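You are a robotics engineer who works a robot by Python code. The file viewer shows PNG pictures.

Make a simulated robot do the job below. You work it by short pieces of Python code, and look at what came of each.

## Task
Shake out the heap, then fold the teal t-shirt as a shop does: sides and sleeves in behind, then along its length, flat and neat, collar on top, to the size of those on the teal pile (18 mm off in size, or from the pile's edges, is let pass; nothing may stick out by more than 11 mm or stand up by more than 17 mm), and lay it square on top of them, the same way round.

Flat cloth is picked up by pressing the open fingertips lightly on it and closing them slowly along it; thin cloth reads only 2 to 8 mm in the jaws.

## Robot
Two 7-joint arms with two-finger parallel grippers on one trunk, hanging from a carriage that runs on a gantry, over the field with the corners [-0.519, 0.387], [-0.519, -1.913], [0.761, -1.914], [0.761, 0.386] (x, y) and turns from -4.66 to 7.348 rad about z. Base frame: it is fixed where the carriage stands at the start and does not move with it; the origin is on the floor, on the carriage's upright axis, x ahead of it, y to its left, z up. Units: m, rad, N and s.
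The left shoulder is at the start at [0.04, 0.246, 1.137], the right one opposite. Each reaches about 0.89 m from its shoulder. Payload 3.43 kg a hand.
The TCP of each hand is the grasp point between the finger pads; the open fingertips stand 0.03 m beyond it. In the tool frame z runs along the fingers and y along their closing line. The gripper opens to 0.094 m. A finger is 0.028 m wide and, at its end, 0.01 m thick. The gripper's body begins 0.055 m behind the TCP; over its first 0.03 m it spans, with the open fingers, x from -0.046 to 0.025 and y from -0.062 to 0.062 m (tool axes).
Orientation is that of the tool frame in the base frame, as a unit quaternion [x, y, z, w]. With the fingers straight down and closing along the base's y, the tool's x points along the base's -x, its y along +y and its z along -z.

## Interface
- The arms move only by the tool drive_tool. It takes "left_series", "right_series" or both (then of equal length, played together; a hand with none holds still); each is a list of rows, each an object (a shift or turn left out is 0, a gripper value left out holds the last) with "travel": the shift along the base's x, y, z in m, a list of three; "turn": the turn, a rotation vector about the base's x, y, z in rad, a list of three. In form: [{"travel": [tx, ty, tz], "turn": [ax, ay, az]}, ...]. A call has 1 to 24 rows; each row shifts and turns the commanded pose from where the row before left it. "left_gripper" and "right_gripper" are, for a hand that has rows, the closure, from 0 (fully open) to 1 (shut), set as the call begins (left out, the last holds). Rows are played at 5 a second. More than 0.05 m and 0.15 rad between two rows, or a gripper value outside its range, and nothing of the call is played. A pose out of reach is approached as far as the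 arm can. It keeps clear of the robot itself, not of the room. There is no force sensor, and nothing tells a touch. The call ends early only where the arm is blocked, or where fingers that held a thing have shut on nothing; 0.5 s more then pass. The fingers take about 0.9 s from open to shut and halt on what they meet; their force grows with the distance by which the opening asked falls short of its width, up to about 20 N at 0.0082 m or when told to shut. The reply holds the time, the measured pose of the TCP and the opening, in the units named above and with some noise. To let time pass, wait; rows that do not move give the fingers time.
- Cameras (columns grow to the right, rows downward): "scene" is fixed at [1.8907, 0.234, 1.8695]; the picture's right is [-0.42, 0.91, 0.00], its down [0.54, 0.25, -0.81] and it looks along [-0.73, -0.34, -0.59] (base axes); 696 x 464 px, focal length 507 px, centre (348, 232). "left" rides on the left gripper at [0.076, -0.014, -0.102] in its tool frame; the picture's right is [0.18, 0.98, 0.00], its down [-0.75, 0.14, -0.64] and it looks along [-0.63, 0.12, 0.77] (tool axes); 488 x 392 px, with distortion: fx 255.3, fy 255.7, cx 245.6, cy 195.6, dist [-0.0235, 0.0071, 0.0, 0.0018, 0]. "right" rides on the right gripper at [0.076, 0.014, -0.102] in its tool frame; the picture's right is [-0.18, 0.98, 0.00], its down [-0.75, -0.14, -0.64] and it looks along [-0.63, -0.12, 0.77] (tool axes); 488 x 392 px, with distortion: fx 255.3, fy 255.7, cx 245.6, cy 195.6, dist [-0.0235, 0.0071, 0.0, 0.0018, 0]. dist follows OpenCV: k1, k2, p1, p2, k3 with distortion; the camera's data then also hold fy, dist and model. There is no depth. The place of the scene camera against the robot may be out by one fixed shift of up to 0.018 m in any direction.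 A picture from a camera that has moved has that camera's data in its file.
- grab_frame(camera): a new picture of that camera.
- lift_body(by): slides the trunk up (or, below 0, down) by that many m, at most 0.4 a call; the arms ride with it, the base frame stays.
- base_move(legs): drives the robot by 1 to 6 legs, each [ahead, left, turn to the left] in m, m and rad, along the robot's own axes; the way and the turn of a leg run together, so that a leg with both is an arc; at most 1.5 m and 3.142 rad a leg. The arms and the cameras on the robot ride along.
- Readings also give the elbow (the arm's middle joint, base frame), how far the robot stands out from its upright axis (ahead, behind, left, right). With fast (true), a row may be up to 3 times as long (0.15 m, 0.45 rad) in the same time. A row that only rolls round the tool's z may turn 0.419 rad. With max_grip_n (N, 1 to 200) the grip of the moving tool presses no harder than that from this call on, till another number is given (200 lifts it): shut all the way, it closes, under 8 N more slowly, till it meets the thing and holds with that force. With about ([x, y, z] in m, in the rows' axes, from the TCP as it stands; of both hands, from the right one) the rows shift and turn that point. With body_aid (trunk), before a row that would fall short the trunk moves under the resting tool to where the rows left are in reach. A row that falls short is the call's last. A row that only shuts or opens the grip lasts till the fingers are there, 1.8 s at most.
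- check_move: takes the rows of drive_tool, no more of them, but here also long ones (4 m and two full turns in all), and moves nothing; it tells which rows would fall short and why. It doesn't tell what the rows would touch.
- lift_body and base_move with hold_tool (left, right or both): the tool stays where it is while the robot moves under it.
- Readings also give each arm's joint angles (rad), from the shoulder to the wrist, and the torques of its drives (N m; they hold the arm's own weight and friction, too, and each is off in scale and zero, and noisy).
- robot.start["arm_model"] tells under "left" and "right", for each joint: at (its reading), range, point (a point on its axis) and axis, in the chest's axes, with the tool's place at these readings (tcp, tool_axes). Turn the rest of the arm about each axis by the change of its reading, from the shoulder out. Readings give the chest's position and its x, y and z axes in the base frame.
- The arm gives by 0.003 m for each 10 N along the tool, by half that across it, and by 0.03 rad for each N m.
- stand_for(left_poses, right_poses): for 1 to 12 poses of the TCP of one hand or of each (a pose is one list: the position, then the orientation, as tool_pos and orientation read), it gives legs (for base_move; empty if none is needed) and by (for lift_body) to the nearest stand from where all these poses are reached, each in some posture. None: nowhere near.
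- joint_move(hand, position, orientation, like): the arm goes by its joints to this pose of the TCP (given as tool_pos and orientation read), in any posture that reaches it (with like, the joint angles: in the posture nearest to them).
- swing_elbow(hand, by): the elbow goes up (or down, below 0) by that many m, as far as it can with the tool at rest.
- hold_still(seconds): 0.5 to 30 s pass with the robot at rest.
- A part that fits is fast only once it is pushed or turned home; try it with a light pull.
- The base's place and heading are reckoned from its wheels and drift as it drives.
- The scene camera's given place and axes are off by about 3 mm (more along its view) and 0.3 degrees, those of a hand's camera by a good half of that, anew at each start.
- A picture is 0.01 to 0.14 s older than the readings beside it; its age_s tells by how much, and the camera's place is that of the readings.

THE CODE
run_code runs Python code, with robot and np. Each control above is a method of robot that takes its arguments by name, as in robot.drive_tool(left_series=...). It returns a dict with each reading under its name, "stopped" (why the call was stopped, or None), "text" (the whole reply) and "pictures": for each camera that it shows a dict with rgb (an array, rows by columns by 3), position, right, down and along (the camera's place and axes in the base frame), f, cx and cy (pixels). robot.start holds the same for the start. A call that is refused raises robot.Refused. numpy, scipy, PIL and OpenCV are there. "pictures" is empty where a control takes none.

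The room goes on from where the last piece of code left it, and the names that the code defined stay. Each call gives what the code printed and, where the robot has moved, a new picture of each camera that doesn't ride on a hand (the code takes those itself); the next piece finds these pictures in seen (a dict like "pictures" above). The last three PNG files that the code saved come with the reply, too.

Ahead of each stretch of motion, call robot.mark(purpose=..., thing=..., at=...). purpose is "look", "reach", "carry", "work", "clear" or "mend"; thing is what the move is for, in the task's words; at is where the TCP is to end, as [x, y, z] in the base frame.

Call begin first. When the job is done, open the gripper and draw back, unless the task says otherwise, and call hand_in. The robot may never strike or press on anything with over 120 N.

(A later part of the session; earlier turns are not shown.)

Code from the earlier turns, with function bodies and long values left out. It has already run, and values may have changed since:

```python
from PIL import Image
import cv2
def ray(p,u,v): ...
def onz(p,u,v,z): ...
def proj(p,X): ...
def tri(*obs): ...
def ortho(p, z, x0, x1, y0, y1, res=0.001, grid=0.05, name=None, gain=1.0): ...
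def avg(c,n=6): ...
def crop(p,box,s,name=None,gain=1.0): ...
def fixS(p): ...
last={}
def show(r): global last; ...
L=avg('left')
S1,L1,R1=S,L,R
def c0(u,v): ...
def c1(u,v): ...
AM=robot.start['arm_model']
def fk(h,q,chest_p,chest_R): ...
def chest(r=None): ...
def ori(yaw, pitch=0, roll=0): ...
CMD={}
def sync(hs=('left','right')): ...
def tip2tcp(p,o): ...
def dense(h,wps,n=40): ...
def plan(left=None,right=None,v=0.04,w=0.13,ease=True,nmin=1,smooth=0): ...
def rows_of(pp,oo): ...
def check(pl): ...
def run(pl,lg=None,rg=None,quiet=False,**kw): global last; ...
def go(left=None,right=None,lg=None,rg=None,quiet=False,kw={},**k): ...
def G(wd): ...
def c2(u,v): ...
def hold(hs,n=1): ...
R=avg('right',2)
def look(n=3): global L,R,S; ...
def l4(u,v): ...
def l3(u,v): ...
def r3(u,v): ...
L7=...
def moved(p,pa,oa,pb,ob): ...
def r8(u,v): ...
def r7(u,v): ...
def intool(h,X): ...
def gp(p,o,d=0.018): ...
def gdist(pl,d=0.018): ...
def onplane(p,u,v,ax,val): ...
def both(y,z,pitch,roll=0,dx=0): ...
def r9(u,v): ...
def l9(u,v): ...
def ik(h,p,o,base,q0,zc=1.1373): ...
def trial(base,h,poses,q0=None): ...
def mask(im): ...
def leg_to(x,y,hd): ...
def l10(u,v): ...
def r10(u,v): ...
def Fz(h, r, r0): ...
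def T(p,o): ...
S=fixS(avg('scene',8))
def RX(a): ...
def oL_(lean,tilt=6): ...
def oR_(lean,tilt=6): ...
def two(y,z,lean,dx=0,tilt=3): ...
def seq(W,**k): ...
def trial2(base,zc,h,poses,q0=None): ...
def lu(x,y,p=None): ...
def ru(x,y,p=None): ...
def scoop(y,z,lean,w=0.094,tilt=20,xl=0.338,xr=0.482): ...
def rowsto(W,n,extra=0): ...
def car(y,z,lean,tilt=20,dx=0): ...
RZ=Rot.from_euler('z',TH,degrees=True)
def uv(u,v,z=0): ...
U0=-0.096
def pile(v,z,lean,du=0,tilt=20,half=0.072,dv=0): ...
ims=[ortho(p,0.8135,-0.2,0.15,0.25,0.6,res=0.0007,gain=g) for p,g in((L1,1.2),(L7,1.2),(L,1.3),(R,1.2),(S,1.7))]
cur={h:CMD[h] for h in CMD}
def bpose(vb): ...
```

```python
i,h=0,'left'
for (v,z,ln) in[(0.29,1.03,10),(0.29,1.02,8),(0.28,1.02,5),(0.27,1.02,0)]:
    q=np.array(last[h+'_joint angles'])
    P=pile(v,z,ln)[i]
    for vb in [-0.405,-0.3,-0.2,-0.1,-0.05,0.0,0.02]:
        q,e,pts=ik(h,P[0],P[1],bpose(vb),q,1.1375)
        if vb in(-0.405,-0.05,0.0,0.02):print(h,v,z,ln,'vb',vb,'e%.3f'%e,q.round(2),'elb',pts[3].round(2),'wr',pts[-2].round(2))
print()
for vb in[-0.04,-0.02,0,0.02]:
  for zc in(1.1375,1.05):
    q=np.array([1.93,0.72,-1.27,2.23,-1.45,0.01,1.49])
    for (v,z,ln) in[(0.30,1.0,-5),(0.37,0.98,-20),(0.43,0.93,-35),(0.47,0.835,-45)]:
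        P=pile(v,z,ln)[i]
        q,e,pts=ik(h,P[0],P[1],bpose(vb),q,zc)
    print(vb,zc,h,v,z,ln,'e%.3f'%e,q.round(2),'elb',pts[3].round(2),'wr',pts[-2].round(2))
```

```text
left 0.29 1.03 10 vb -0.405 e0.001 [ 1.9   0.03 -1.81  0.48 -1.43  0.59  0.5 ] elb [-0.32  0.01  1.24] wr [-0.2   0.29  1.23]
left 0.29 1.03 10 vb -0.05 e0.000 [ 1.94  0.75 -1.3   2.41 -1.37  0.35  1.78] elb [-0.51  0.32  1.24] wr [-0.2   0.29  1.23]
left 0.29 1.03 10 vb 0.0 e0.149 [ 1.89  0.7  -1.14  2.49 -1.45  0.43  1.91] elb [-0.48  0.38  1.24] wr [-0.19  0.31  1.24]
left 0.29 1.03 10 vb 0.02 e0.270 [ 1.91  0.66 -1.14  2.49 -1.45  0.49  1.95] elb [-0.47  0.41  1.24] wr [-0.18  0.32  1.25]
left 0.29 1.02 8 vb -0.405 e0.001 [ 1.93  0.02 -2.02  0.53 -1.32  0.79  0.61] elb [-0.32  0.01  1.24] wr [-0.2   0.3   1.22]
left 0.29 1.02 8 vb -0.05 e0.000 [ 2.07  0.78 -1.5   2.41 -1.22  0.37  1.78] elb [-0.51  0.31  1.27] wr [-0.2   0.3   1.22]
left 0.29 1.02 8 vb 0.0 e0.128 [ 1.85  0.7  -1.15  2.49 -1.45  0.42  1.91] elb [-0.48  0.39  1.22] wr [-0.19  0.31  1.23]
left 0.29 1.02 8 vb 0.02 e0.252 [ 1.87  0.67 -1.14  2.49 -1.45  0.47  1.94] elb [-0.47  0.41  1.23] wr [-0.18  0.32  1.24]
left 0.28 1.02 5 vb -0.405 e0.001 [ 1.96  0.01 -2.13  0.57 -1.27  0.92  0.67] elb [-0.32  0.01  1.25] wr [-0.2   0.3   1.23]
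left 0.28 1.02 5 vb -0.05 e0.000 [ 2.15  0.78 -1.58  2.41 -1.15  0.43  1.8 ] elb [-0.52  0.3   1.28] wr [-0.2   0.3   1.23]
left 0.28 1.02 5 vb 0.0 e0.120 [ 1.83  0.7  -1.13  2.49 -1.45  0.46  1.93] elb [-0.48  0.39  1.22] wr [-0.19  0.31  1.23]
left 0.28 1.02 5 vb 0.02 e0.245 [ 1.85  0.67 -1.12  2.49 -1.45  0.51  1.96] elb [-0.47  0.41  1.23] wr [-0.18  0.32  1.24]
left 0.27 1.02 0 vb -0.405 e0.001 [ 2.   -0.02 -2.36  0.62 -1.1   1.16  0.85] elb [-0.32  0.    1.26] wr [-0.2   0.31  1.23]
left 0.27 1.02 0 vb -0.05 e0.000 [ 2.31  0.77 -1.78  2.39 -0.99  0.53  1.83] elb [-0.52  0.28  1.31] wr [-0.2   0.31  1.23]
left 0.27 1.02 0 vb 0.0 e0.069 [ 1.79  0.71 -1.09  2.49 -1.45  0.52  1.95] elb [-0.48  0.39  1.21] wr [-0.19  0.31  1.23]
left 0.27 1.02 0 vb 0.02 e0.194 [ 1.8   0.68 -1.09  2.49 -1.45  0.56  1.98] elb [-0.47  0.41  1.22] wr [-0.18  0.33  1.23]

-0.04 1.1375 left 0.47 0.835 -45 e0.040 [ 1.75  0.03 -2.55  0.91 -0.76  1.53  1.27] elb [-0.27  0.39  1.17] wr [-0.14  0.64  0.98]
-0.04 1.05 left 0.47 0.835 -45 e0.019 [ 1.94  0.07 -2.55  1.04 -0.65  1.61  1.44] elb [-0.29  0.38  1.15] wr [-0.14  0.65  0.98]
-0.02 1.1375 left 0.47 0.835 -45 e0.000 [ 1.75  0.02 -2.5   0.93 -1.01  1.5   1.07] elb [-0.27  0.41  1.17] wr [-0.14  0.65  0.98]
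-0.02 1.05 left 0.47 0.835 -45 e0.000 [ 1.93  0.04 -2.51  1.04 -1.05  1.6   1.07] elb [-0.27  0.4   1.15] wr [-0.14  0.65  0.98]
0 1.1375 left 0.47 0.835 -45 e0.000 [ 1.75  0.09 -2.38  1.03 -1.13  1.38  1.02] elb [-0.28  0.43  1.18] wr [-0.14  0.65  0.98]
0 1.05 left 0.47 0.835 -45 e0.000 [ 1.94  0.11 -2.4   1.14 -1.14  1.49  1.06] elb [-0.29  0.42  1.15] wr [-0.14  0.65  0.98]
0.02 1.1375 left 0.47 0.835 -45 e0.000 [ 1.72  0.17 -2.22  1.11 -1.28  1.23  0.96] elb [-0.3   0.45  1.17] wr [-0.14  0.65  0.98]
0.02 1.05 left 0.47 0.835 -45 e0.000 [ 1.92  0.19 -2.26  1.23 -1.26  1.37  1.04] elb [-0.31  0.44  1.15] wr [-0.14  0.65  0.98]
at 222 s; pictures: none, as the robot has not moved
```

```python
W=pile(0.325,1.02,-25)
robot.mark(purpose='carry',thing='teal t-shirt',at=[float(x) for x in W[1][0]])
b=bpose(-0.16)
r=robot.base_move(legs=[leg_to(*b)],hold_tool='both');show(r);sync()
pl=seq([W],v=0.035,w=0.10)
c=check(pl)
if 'every row' in c['text']:
    run(pl)
    look(3)
    Image.fromarray(np.hstack([np.clip(L['rgb']*1.3,0,255).astype(np.uint8),np.clip(R['rgb']*1.2,0,255).astype(np.uint8)])).resize((1952,784),Image.BICUBIC).save('a.png')
    crop(S,(480,60,696,280),4,'b.png',1.8)
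```

```text
t 227.6 stopped None
left [-0.1262  0.316   1.1076] [0.126 0.94  0.255 0.191] w 0.0087 q [ 1.874  0.703 -1.232  2.197 -1.471 -0.017  1.457] elb [-0.508  0.229  1.23 ]
right [0.0362 0.2882 1.1084] [ 0.948 -0.03  -0.143 -0.283] w 0.0088 q [ 1.88   0.709 -1.236  2.199 -1.475 -0.012  1.454] elb [0.367 0.08  1.232]
base [-0.1183, -0.1423, 1.405] chest [-0.1209, -0.142, 1.1377]
CHECK 11 rows: every row is in reach
t 230.7 stopped None
left [-0.1201  0.362   1.0451] [ 0.041  0.962 -0.225  0.151] w 0.0087 q [ 2.138  0.323 -2.091  1.374 -1.232  1.127  1.155] elb [-0.391  0.234  1.302]
right [0.0421 0.334  1.0453] [ 0.955 -0.118 -0.186  0.198] w 0.0088 q [ 2.149  0.321 -2.108  1.382 -1.204  1.14   1.175] elb [0.256 0.124 1.304]
base [-0.1183, -0.1423, 1.405] chest [-0.121, -0.1422, 1.1376]
at 234 s; pictures: scene, a.png, b.png
```

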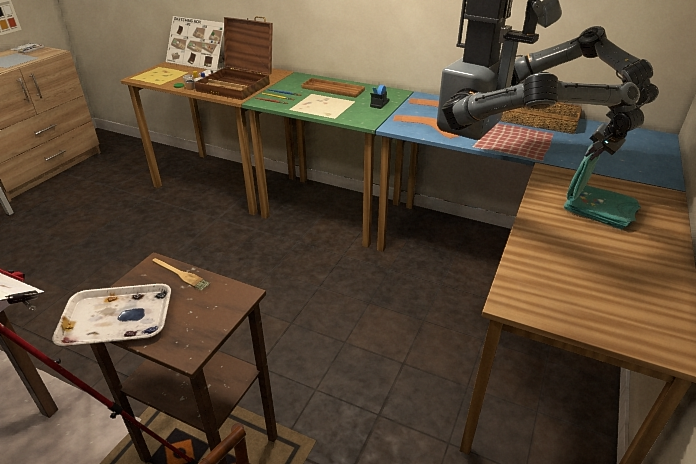

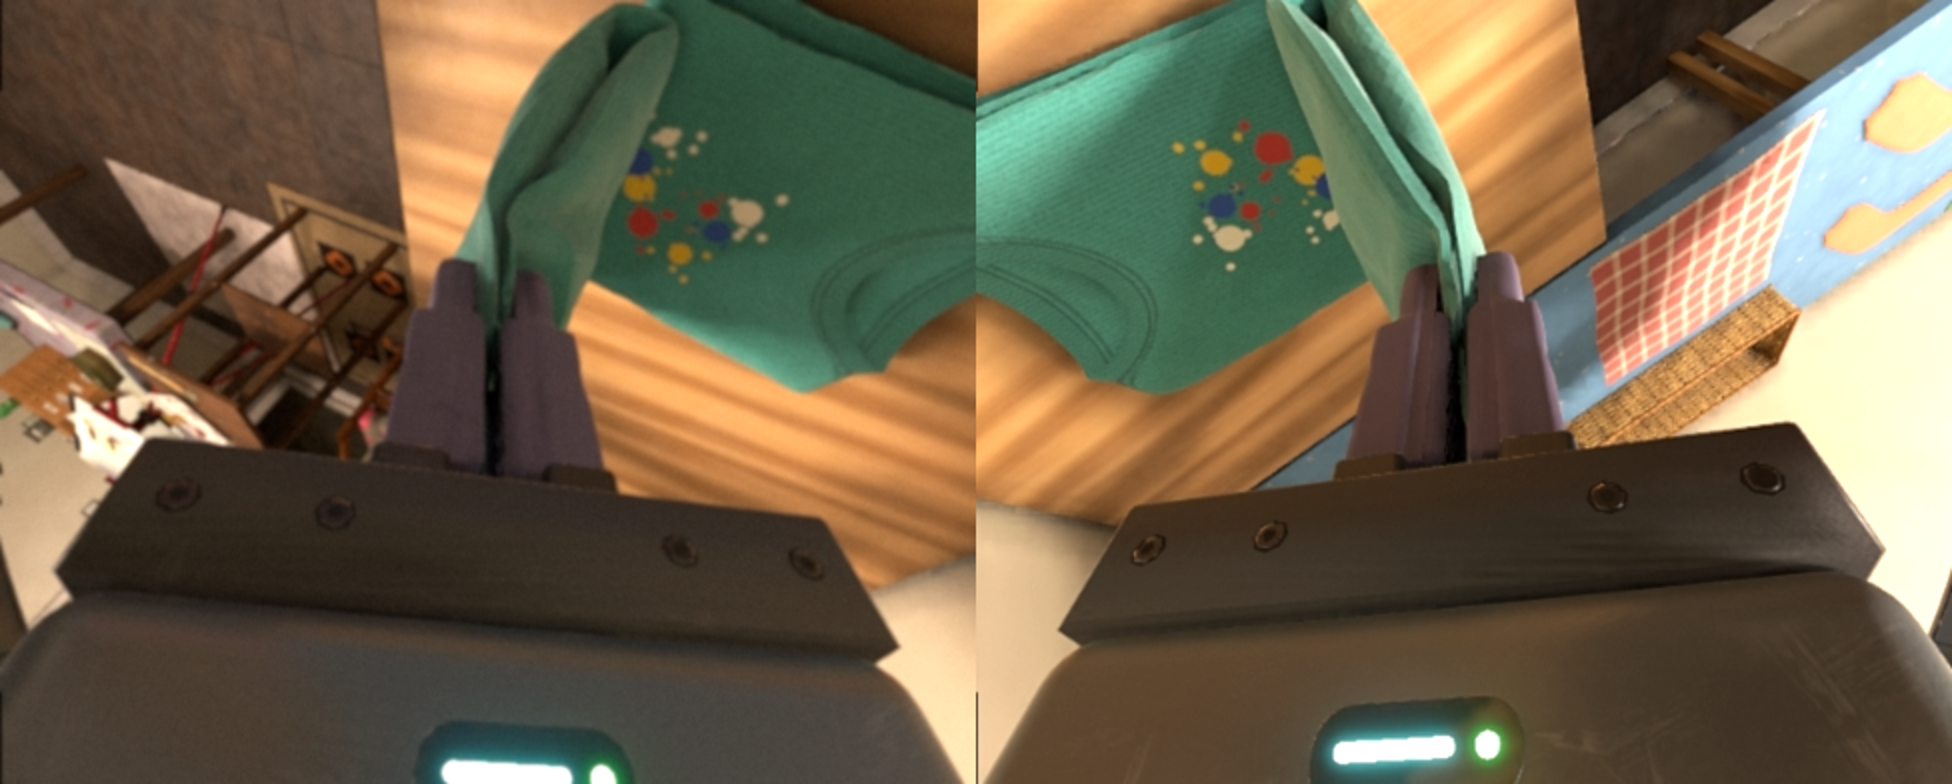

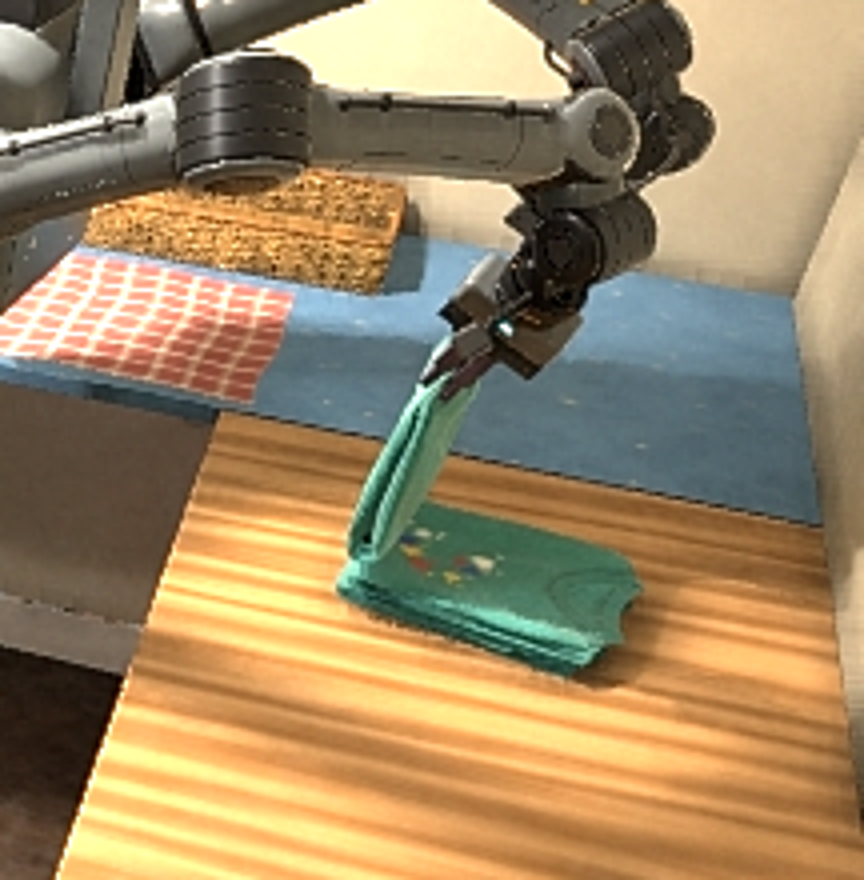

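```python
ok=True
for i,h in enumerate(('left','right')):
    q=np.array(last[h+'_joint angles'])
    for vb in [-0.1,-0.05,0,0.03]:
        q,e,pts=ik(h,CMD[h][0],CMD[h][1],bpose(vb),q,1.1375)
    print(h,'vb%.2f'%vb,'e%.3f'%e,q.round(2),'elb',pts[3].round(2));ok&=e<0.005
if ok:
    r=robot.base_move(legs=[leg_to(*bpose(0.025))],hold_tool='both');show(r);sync()
    look(3)
    ims=[ortho(p,0.8135,-0.2,0.15,0.25,0.6,res=0.0007,gain=g) for p,g in((L1,1.2),(L,1.3),(R,1.2))]
    Image.fromarray(np.hstack(ims)).save('c.png')
    crop(S,(530,120,680,260),6,'b.png',1.8)
```

```text
left vb0.03 e0.000 [ 2.1   0.74 -1.72  2.19 -1.07  0.86  1.8 ] elb [-0.49  0.39  1.27]
right vb0.03 e0.000 [ 2.12  0.74 -1.74  2.2  -1.05  0.87  1.8 ] elb [0.4  0.24 1.27]
t 241.9 stopped None
left [-0.1206  0.3604  1.0456] [ 0.041  0.962 -0.225  0.151] w 0.0087 q [ 2.054  0.733 -1.665  2.173 -1.121  0.852  1.777] elb [-0.49   0.393  1.262]
right [0.0419 0.3323 1.0449] [ 0.955 -0.118 -0.185  0.198] w 0.0088 q [ 2.077  0.744 -1.693  2.18  -1.107  0.86   1.772] elb [0.399 0.239 1.265]
base [-0.0933, 0.042, 1.404] chest [-0.0933, 0.0393, 1.1373]
at 245 s; pictures: scene, c.png, b.png
```

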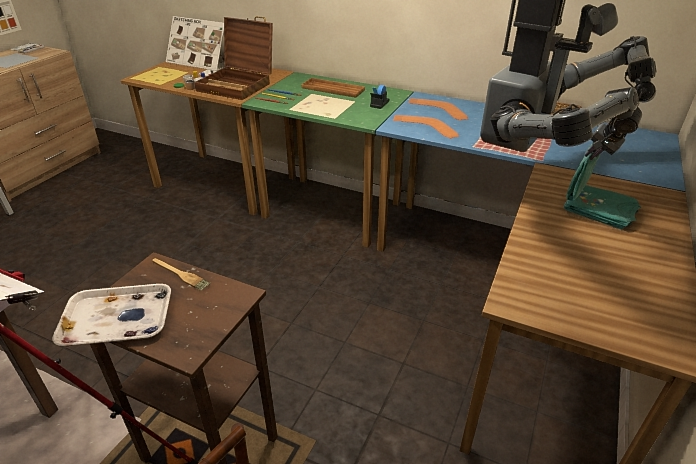

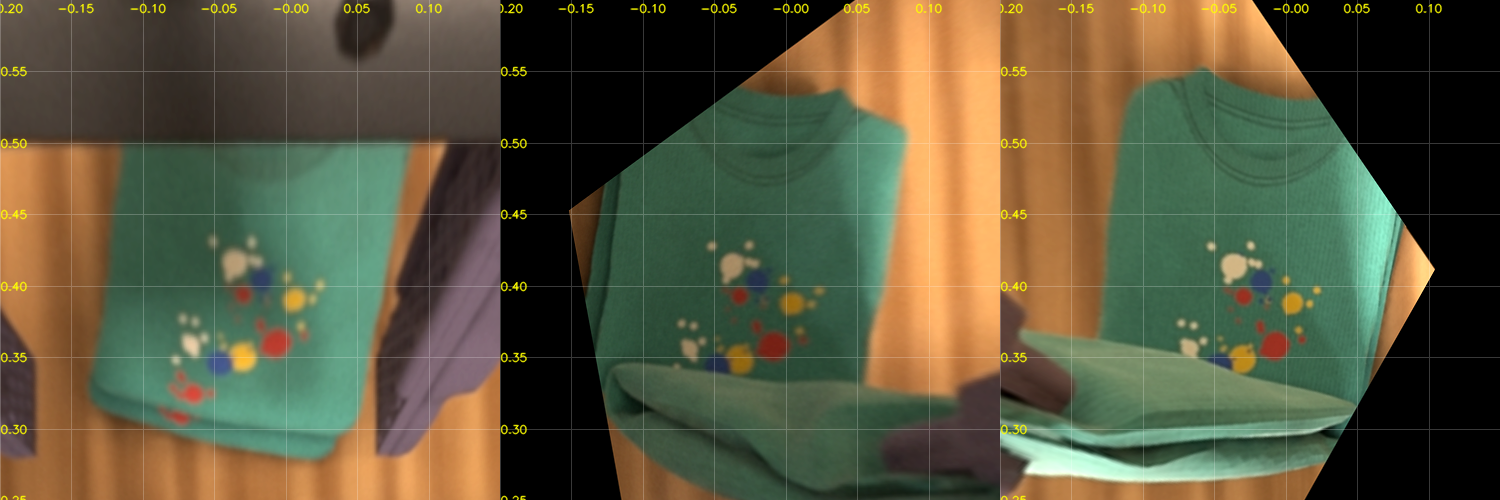

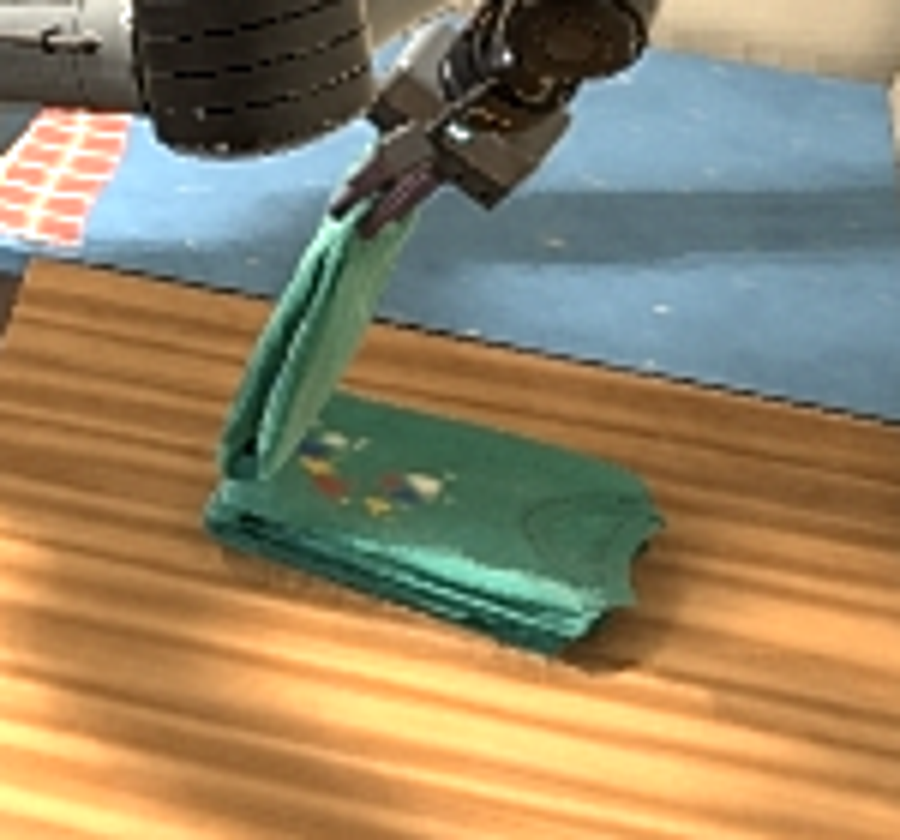

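```python
def orthoP(p,z,u0=-0.25,u1=0.06,v0=0.24,v1=0.6,res=0.0005,gain=1.0,grid=0.02,box=None):
    us=np.arange(u0,u1,res);vs=np.arange(v1,v0,-res);U,V=np.meshgrid(us,vs)
    P=RZ.apply(np.stack([U.ravel(),V.ravel(),np.full(U.size,z)],1))
    m=proj(p,P).astype(np.float32)
    im=cv2.remap(p['rgb'],m[:,0].reshape(U.shape),m[:,1].reshape(U.shape),cv2.INTER_CUBIC)
    im=np.clip(im.astype(float)*gain,0,255).astype(np.uint8);ov=im.copy()
    for x in np.arange(np.ceil(u0/grid-1e-9)*grid,u1,grid):
        c=int(round((x-u0)/res));cv2.line(ov,(c,0),(c,im.shape[0]),(255,255,255),1)
    for y in np.arange(np.ceil(v0/grid-1e-9)*grid,v1,grid):
        r=int(round((v1-y)/res));cv2.line(ov,(0,r),(im.shape[1],r),(255,255,255),1)
    im=cv2.addWeighted(ov,0.15,im,0.85,0)
    for x in np.arange(np.ceil(u0/grid-1e-9)*grid,u1,grid):
        c=int(round((x-u0)/res));cv2.putText(im,'%d'%round(x*1000),(c-14,12),cv2.FONT_HERSHEY_SIMPLEX,0.36,(255,255,0),1,cv2.LINE_AA)
    for y in np.arange(np.ceil(v0/grid-1e-9)*grid,v1,grid):
        r=int(round((v1-y)/res));cv2.putText(im,'%d'%round(y*1000),(0,r+4),cv2.FONT_HERSHEY_SIMPLEX,0.36,(255,255,0),1,cv2.LINE_AA)
    if box is not None:
        pts=np.array([[(a-u0)/res,(v1-b)/res] for a,b in box]).round().astype(np.int32);cv2.polylines(im,[pts],True,(255,60,60),1,cv2.LINE_AA)
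    return im
Lp,Rp,Sp=L,R,S
Image.fromarray(np.hstack([orthoP(p,0.8135,gain=g) for p,g in((L1,1.2),(L,1.4),(R,1.3))])).save('c.png')
Image.fromarray(np.hstack([np.clip(L['rgb']*1.3,0,255).astype(np.uint8),np.clip(R['rgb']*1.2,0,255).astype(np.uint8)])).resize((1952,784),Image.BICUBIC).save('a.png')
```

```text
at 245 s; pictures: c.png, a.png
```

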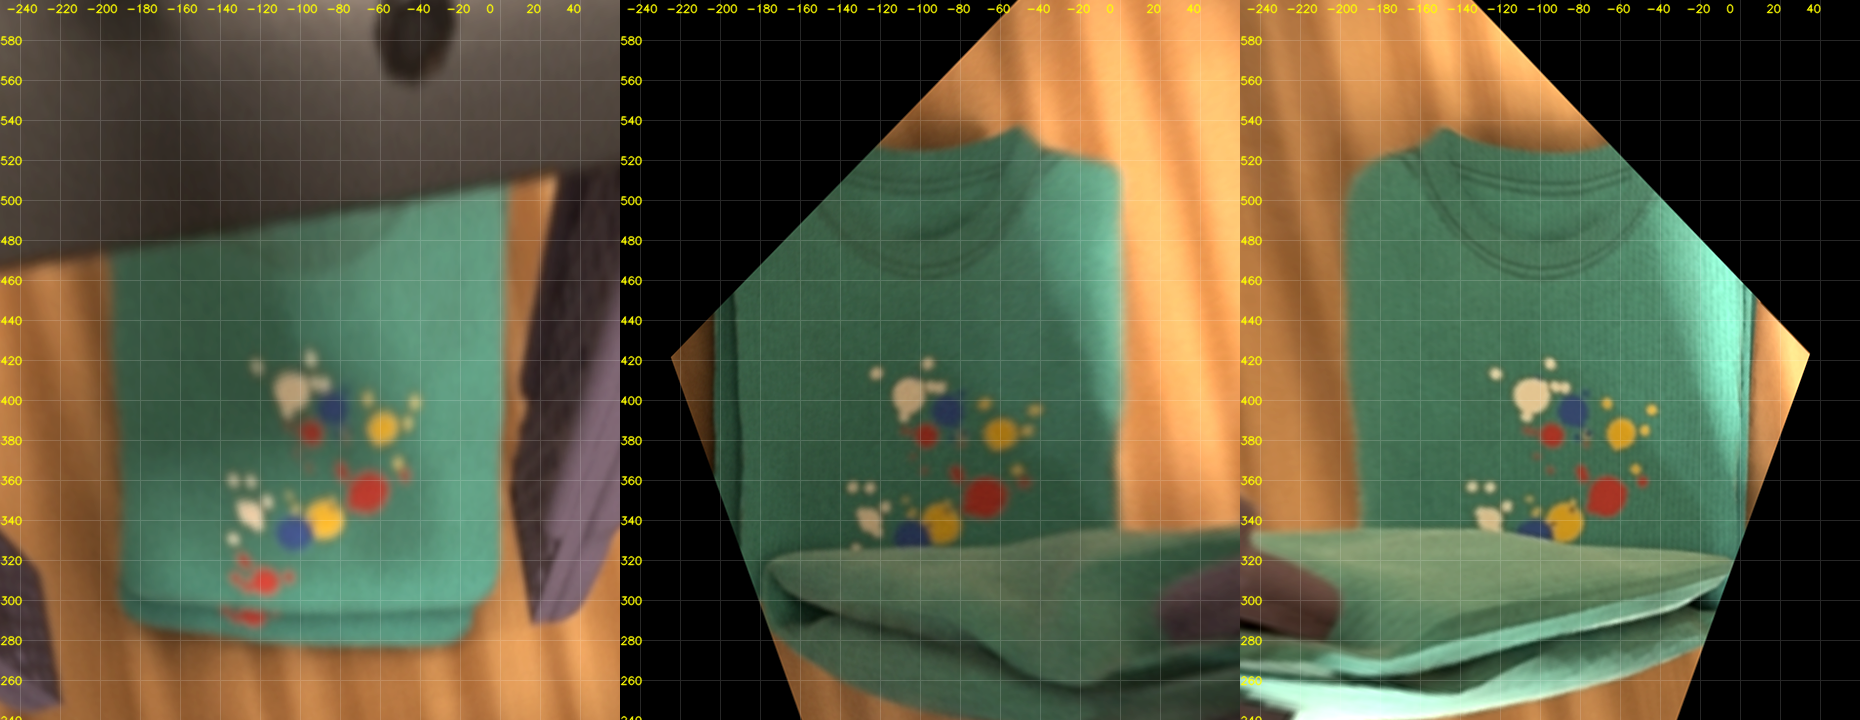

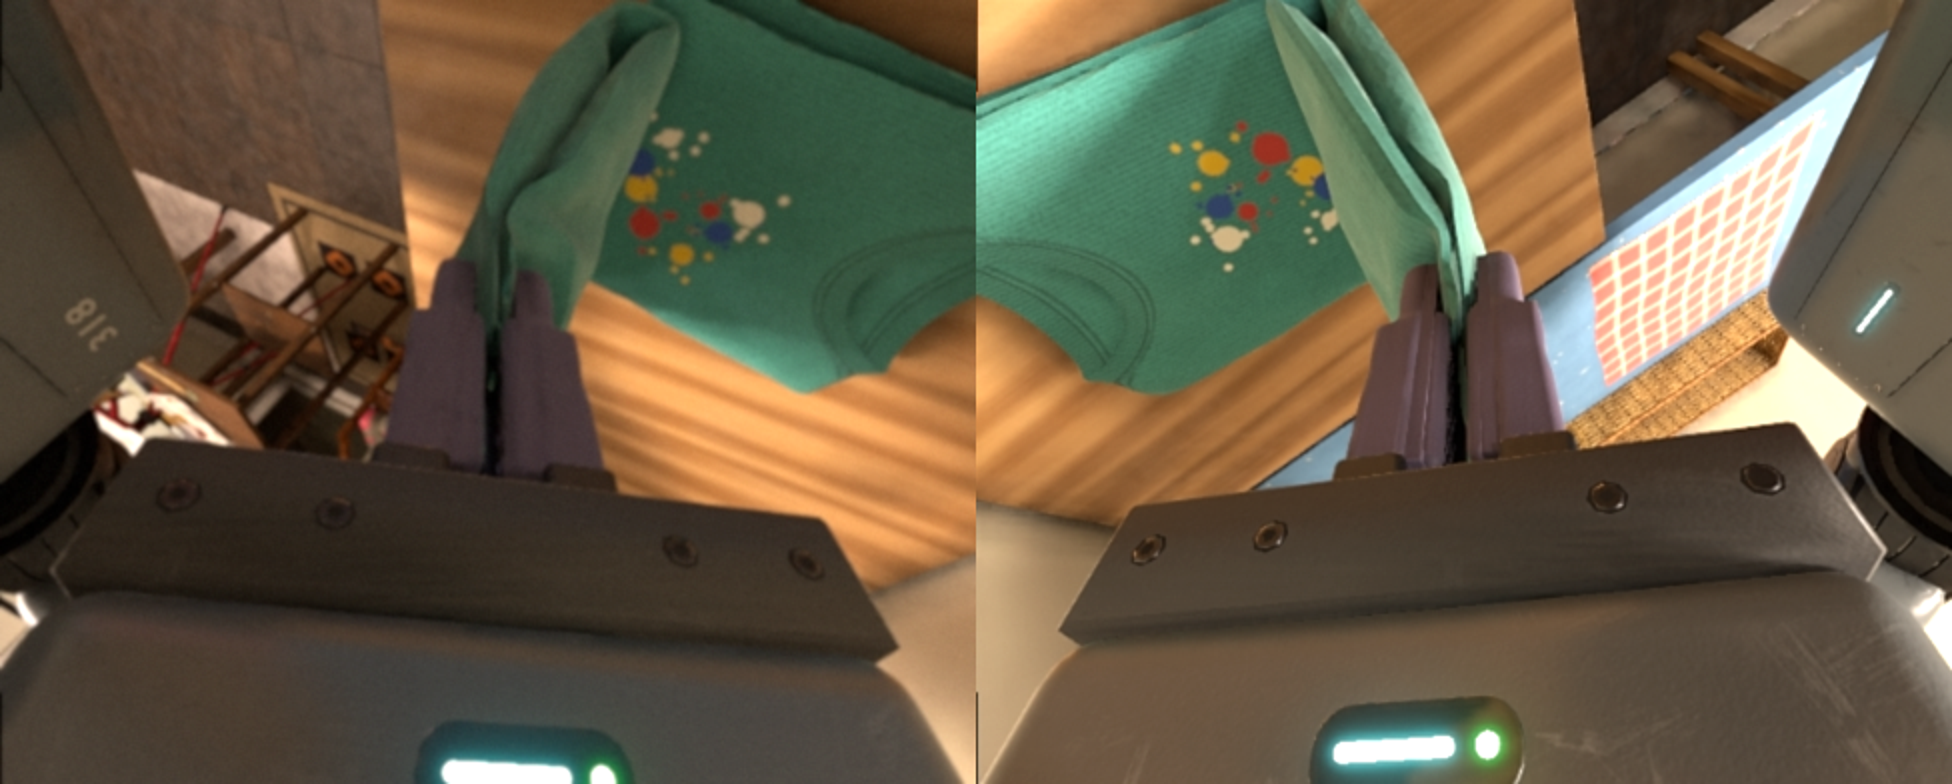

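```python
toP=lambda X:RZ.inv().apply(X).round(4)
for z in(0.84,0.85,0.86):
    print(z,'L',[toP(onz(L,u/2,v/2,z)) for u,v in[(600,12),(625,5),(650,8),(678,25)]])
    print(z,'R',[toP(onz(R,(u-976)/2,v/2,z)) for u,v in[(1270,5),(1325,5),(1355,5)]])
    print(z,'S',[toP(onz(S,530+u/6,120+v/6,z)) for u,v in[(220,465),(245,480),(268,478)]])
print(tri((R,(1325-976)/2,0),(S,530+245/6,120+470/6)))
# silhouettes on vertical planes of constant v
def orthoV(p,v,u0=-0.25,u1=0.06,z0=0.79,z1=1.06,res=0.0005,gain=1.0,grid=0.02):
    us=np.arange(u0,u1,res);zs=np.arange(z1,z0,-res);U,Z=np.meshgrid(us,zs)
    V=v(Z) if callable(v) else np.full(U.shape,v)
    P=RZ.apply(np.stack([U.ravel(),V.ravel(),Z.ravel()],1));m=proj(p,P).astype(np.float32)
    im=cv2.remap(p['rgb'],m[:,0].reshape(U.shape),m[:,1].reshape(U.shape),cv2.INTER_CUBIC)
    im=np.clip(im.astype(float)*gain,0,255).astype(np.uint8);ov=im.copy()
    for x in np.arange(np.ceil(u0/grid-1e-9)*grid,u1,grid):
        c=int(round((x-u0)/res));cv2.line(ov,(c,0),(c,im.shape[0]),(255,255,255),1);cv2.putText(im,'%d'%round(x*1000),(c-14,12),cv2.FONT_HERSHEY_SIMPLEX,0.36,(255,255,0),1,cv2.LINE_AA)
    for y in np.arange(np.ceil(z0/grid-1e-9)*grid,z1,grid):
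        r=int(round((z1-y)/res));cv2.line(ov,(0,r),(im.shape[1],r),(255,255,255),1);cv2.putText(im,'%d'%round(y*1000),(0,r+4),cv2.FONT_HERSHEY_SIMPLEX,0.36,(255,255,0),1,cv2.LINE_AA)
    return cv2.addWeighted(ov,0.15,im,0.85,0)
def orthoU(p,u,v0=0.24,v1=0.6,z0=0.76,z1=1.06,res=0.0005,gain=1.0,grid=0.02):
    vs=np.arange(v0,v1,res);zs=np.arange(z1,z0,-res);V,Z=np.meshgrid(vs,zs)
    P=RZ.apply(np.stack([np.full(V.size,u),V.ravel(),Z.ravel()],1));m=proj(p,P).astype(np.float32)
    im=cv2.remap(p['rgb'],m[:,0].reshape(V.shape),m[:,1].reshape(V.shape),cv2.INTER_CUBIC)
    im=np.clip(im.astype(float)*gain,0,255).astype(np.uint8);ov=im.copy()
    for x in np.arange(np.ceil(v0/grid-1e-9)*grid,v1,grid):
        c=int(round((x-v0)/res));cv2.line(ov,(c,0),(c,im.shape[0]),(255,255,255),1)
    for y in np.arange(np.ceil(z0/grid-1e-9)*grid,z1,grid):
        r=int(round((z1-y)/res));cv2.line(ov,(0,r),(im.shape[1],r),(255,255,255),1)
    im=cv2.addWeighted(ov,0.15,im,0.85,0)
    for x in np.arange(np.ceil(v0/grid-1e-9)*grid,v1,grid):
        c=int(round((x-v0)/res));cv2.putText(im,'%d'%round(x*1000),(c-14,12),cv2.FONT_HERSHEY_SIMPLEX,0.36,(255,255,0),1,cv2.LINE_AA)
    for y in np.arange(np.ceil(z0/grid-1e-9)*grid,z1,grid):
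        r=int(round((z1-y)/res));cv2.putText(im,'%d'%round(y*1000),(0,r+4),cv2.FONT_HERSHEY_SIMPLEX,0.36,(255,255,0),1,cv2.LINE_AA)
    return im
Image.fromarray(np.hstack([orthoU(L,-0.192,v1=0.56,gain=1.4),orthoU(R,0.0,v1=0.56,gain=1.3),orthoU(S,0.0,v1=0.56,gain=1.8)])).save('c.png')
```

```text
0.84 L [array([-0.1777,  0.2852,  0.84  ]), array([-0.1843,  0.2955,  0.84  ]), array([-0.1872,  0.3068,  0.84  ]), array([-0.1858,  0.3216,  0.84  ])]
0.84 R [array([0.0027, 0.3214, 0.84  ]), array([-0.0058,  0.2984,  0.84  ]), array([-0.0107,  0.285 ,  0.84  ])]
0.84 S [array([-0.0069,  0.2955,  0.84  ]), array([0.0022, 0.3135, 0.84  ]), array([-0.0085,  0.3248,  0.84  ])]
0.85 L [array([-0.1816,  0.2877,  0.85  ]), array([-0.188 ,  0.2976,  0.85  ]), array([-0.1908,  0.3085,  0.85  ]), array([-0.1894,  0.3227,  0.85  ])]
0.85 R [array([0.006 , 0.3225, 0.85  ]), array([-0.0022,  0.3003,  0.85  ]), array([-0.0069,  0.2874,  0.85  ])]
0.85 S [array([0.0106, 0.2978, 0.85  ]), array([0.0196, 0.3156, 0.85  ]), array([0.009 , 0.3268, 0.85  ])]
0.86 L [array([-0.1855,  0.2902,  0.86  ]), array([-0.1917,  0.2997,  0.86  ]), array([-0.1944,  0.3102,  0.86  ]), array([-0.193 ,  0.3239,  0.86  ])]
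0.86 R [array([0.0093, 0.3236, 0.86  ]), array([0.0014, 0.3023, 0.86  ]), array([-0.0031,  0.2898,  0.86  ])]
0.86 S [array([0.0281, 0.3001, 0.86  ]), array([0.037 , 0.3177, 0.86  ]), array([0.0265, 0.3288, 0.86  ])]
(array([0.0488, 0.3012, 0.8459]), [0.0063, 0.0063])
at 245 s; pictures: c.png
```

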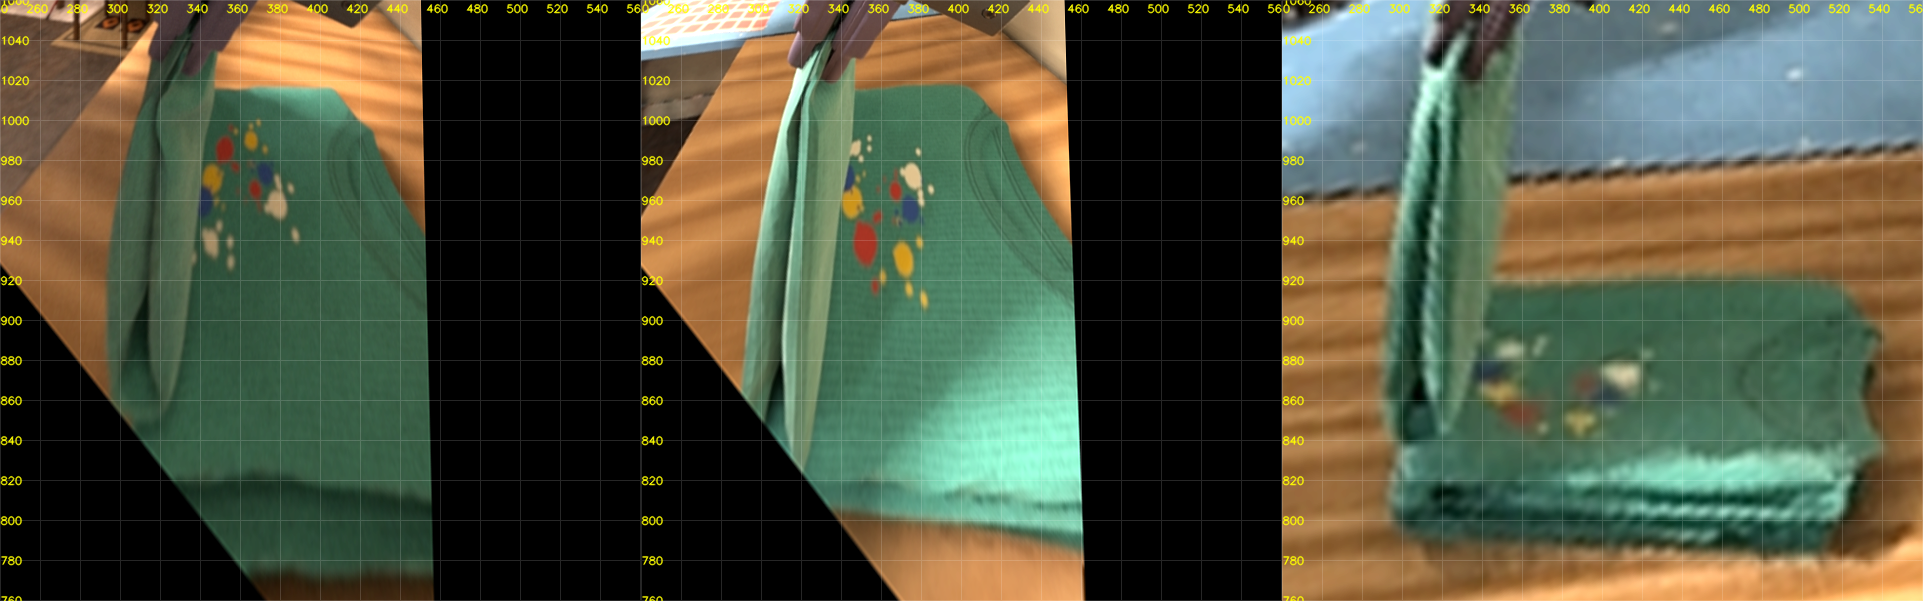

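```python
du=-0.003
Ws=[pile(0.317,0.997,-28,du)]
for ph,r_,ln in[(15,0.172,-31),(30,0.169,-36),(45,0.167,-41),(60,0.167,-44),(72,0.169,-45),(82,0.172,-45)]:
    Ws.append(pile(0.293+r_*np.sin(np.radians(ph)),0.820+r_*np.cos(np.radians(ph)),ln,du))
    print(round(0.293+r_*np.sin(np.radians(ph)),3),round(0.820+r_*np.cos(np.radians(ph)),3))
pl=seq(Ws,v=0.018,w=0.08,smooth=2)
c=check(pl)
# wall clearance of the wrists at the end
for i,h in enumerate(('left','right')):
    q=np.array(last[h+'_joint angles'])
    for W in Ws: q,e,pts=ik(h,W[i][0],W[i][1],bpose(0.025),q,1.1375)
    print(h,e.round(4),q.round(2),np.array(pts).round(3)[3:].tolist())
```

```text
0.338 0.986
0.377 0.966
0.411 0.938
0.438 0.904
0.454 0.872
0.463 0.844
CHECK 16 rows: every row is in reach
left 0.0 [ 1.79  0.24 -2.25  1.27 -1.08  1.22  1.16] [[-0.327, 0.457, 1.19], [-0.128, 0.616, 1.063], [-0.142, 0.642, 0.99], [-0.13, 0.603, 0.954]]
right 0.0 [ 1.79  0.23 -2.26  1.27 -1.04  1.23  1.2 ] [[0.266, 0.358, 1.191], [0.128, 0.571, 1.063], [0.148, 0.593, 0.99], [0.124, 0.56, 0.954]]
at 249 s; pictures: scene
```

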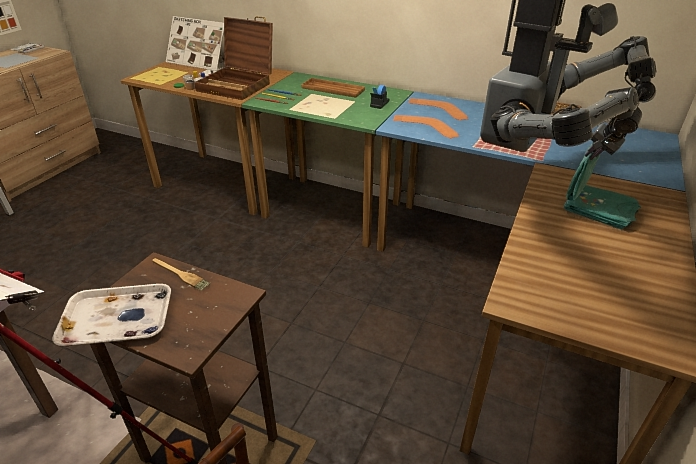

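```python
robot.mark(purpose='carry',thing='teal t-shirt',at=[float(x) for x in Ws[-1][1][0]])
run(pl)
look(3)
def views():
    Image.fromarray(np.hstack([np.clip(L['rgb']*1.3,0,255).astype(np.uint8),np.clip(R['rgb']*1.2,0,255).astype(np.uint8)])).resize((1952,784),Image.BICUBIC).save('a.png')
    crop(S,(545,140,675,250),7,'b.png',1.8)
views()
PB=[(-0.19,0.295),(-0.196,0.52),(-0.148,0.536),(-0.051,0.536),(0.001,0.52),(-0.001,0.295)]
Image.fromarray(np.hstack([orthoP(p,0.828,gain=g,box=PB) for p,g in((L,1.4),(R,1.3),(S,1.8))])).save('c.png')
```

```text
t 252.9 stopped None
left [-0.099   0.5076  0.8644] [ 0.009  0.912 -0.388  0.129] w 0.0087 q [ 1.768  0.225 -2.227  1.234 -1.143  1.215  1.114] elb [-0.325  0.457  1.185]
right [0.0631 0.4792 0.8644] [ 0.902 -0.141 -0.191  0.36 ] w 0.0087 q [ 1.773  0.229 -2.231  1.25  -1.117  1.21   1.136] elb [0.263 0.358 1.186]
base [-0.0933, 0.0421, 1.404] chest [-0.0932, 0.0397, 1.1378]
at 256 s; pictures: scene, a.png, b.png, c.png
```

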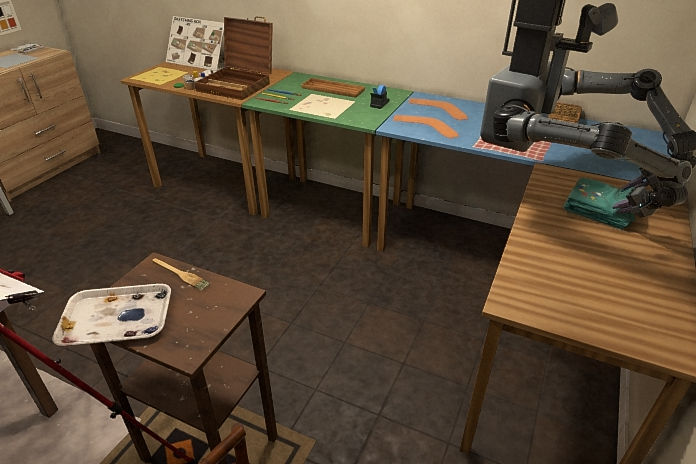

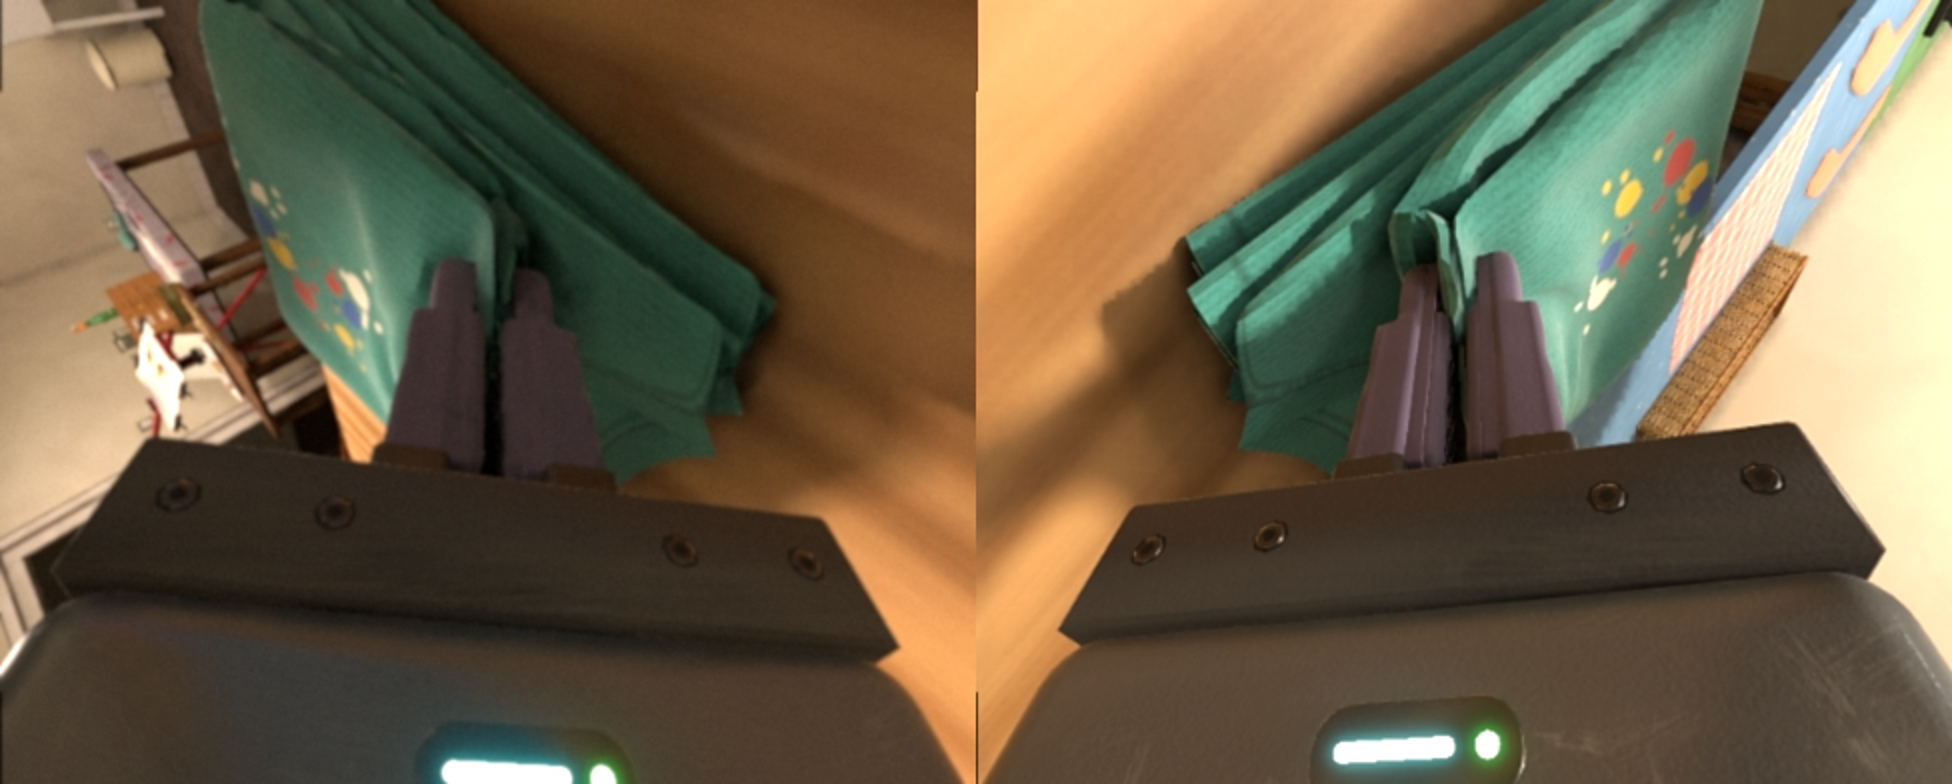

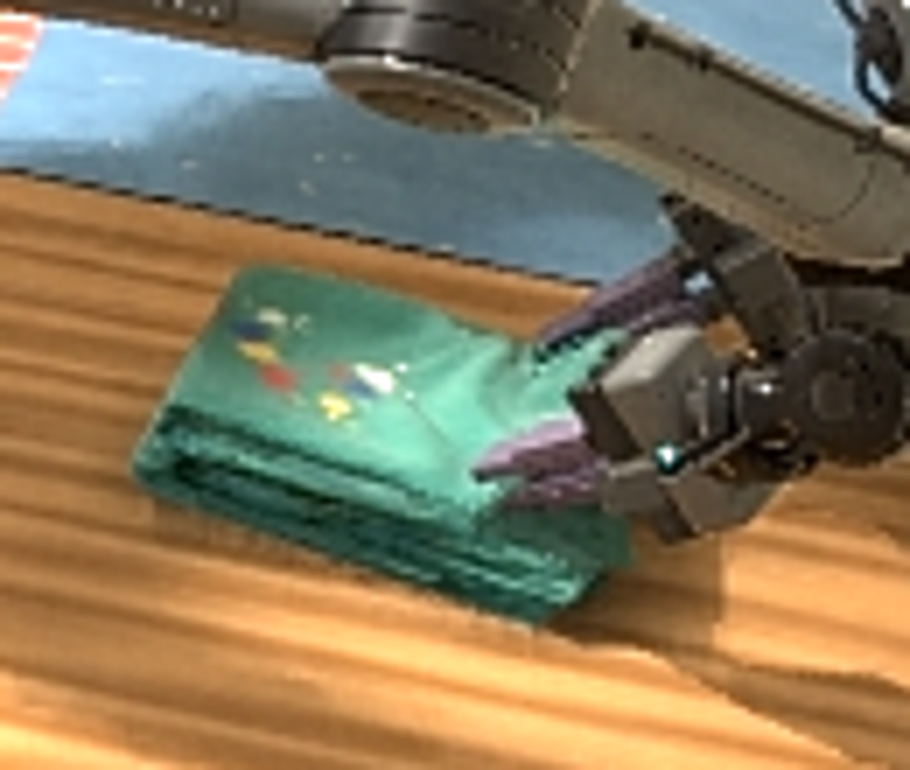

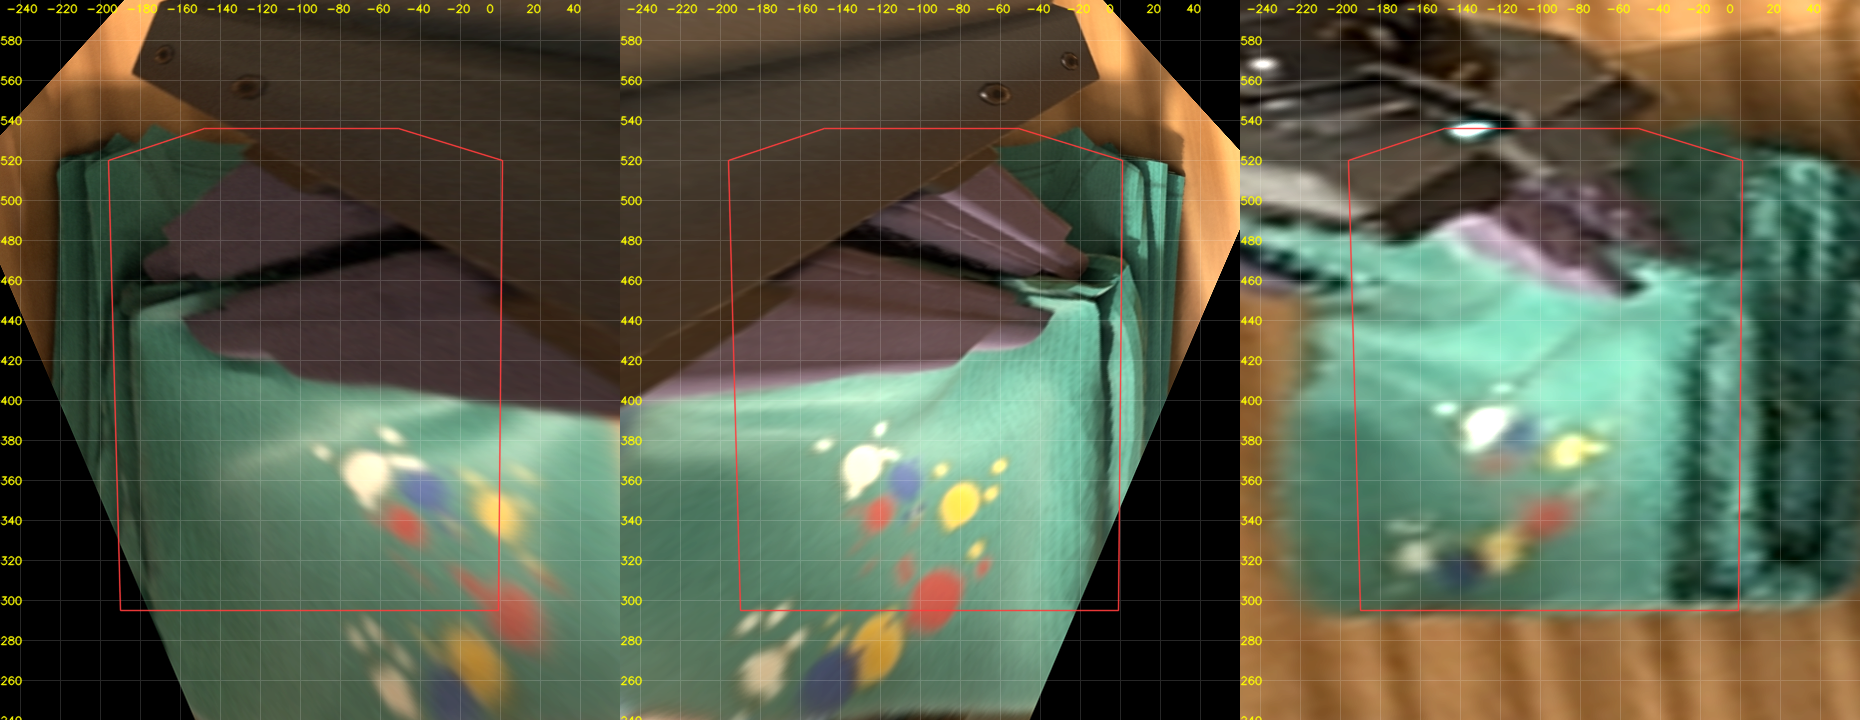

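```python
A=lambda p,u,v:(p,u/2,v/2) if p is L else (p,(u-976)/2,v/2)
B=lambda u,v:(S,545+u/7,140+v/7)
for nm,l,r_,s in[('red',(305,293),(1679,160),(278,378)),('yellow',(347,337),(1628,196),(335,407)),('white',(355,290),(1600,292),(375,380)),('blue',(349,315),(1612,260),(357,385)),('y2',(281,252),(1693,178),(256,350)),('b2',(266,220),(1698,200),(255,328))]:
    X,e=tri(A(L,*l),A(R,*r_));X2,e2=tri(A(L,*l),A(R,*r_),B(*s));print(nm,toP(X),e,toP(X2),e2)
Image.fromarray(np.hstack([orthoU(L,-0.192,v0=0.26,v1=0.56,z1=0.92,gain=1.5),orthoU(R,0.0,v0=0.26,v1=0.56,z1=0.92,gain=1.3),orthoU(S,0.0,v0=0.26,v1=0.56,z1=0.92,gain=1.8)])).save('c.png')
```

```text
red [-0.0568  0.3428  0.8472] [0.0007, 0.0007] [-0.0572  0.3451  0.8478] [0.0019, 0.0017, 0.0024]
yellow [-0.0516  0.3766  0.8439] [0.0, 0.0] [-0.0516  0.378   0.8441] [0.0012, 0.001, 0.0018]
white [-0.0993  0.3867  0.8418] [0.0007, 0.0007] [-0.099   0.3884  0.8417] [0.0021, 0.0008, 0.0025]
blue [-0.0795  0.3838  0.8446] [0.0007, 0.0007] [-0.0797  0.3841  0.8448] [0.0006, 0.0008, 0.0004]
y2 [-0.0757  0.3273  0.8489] [0.0009, 0.0009] [-0.0762  0.3289  0.8496] [0.0012, 0.0018, 0.0016]
b2 [-0.0925  0.3201  0.8504] [0.0003, 0.0003] [-0.0935  0.3225  0.8518] [0.0011, 0.0026, 0.0028]
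at 256 s; pictures: c.png
```

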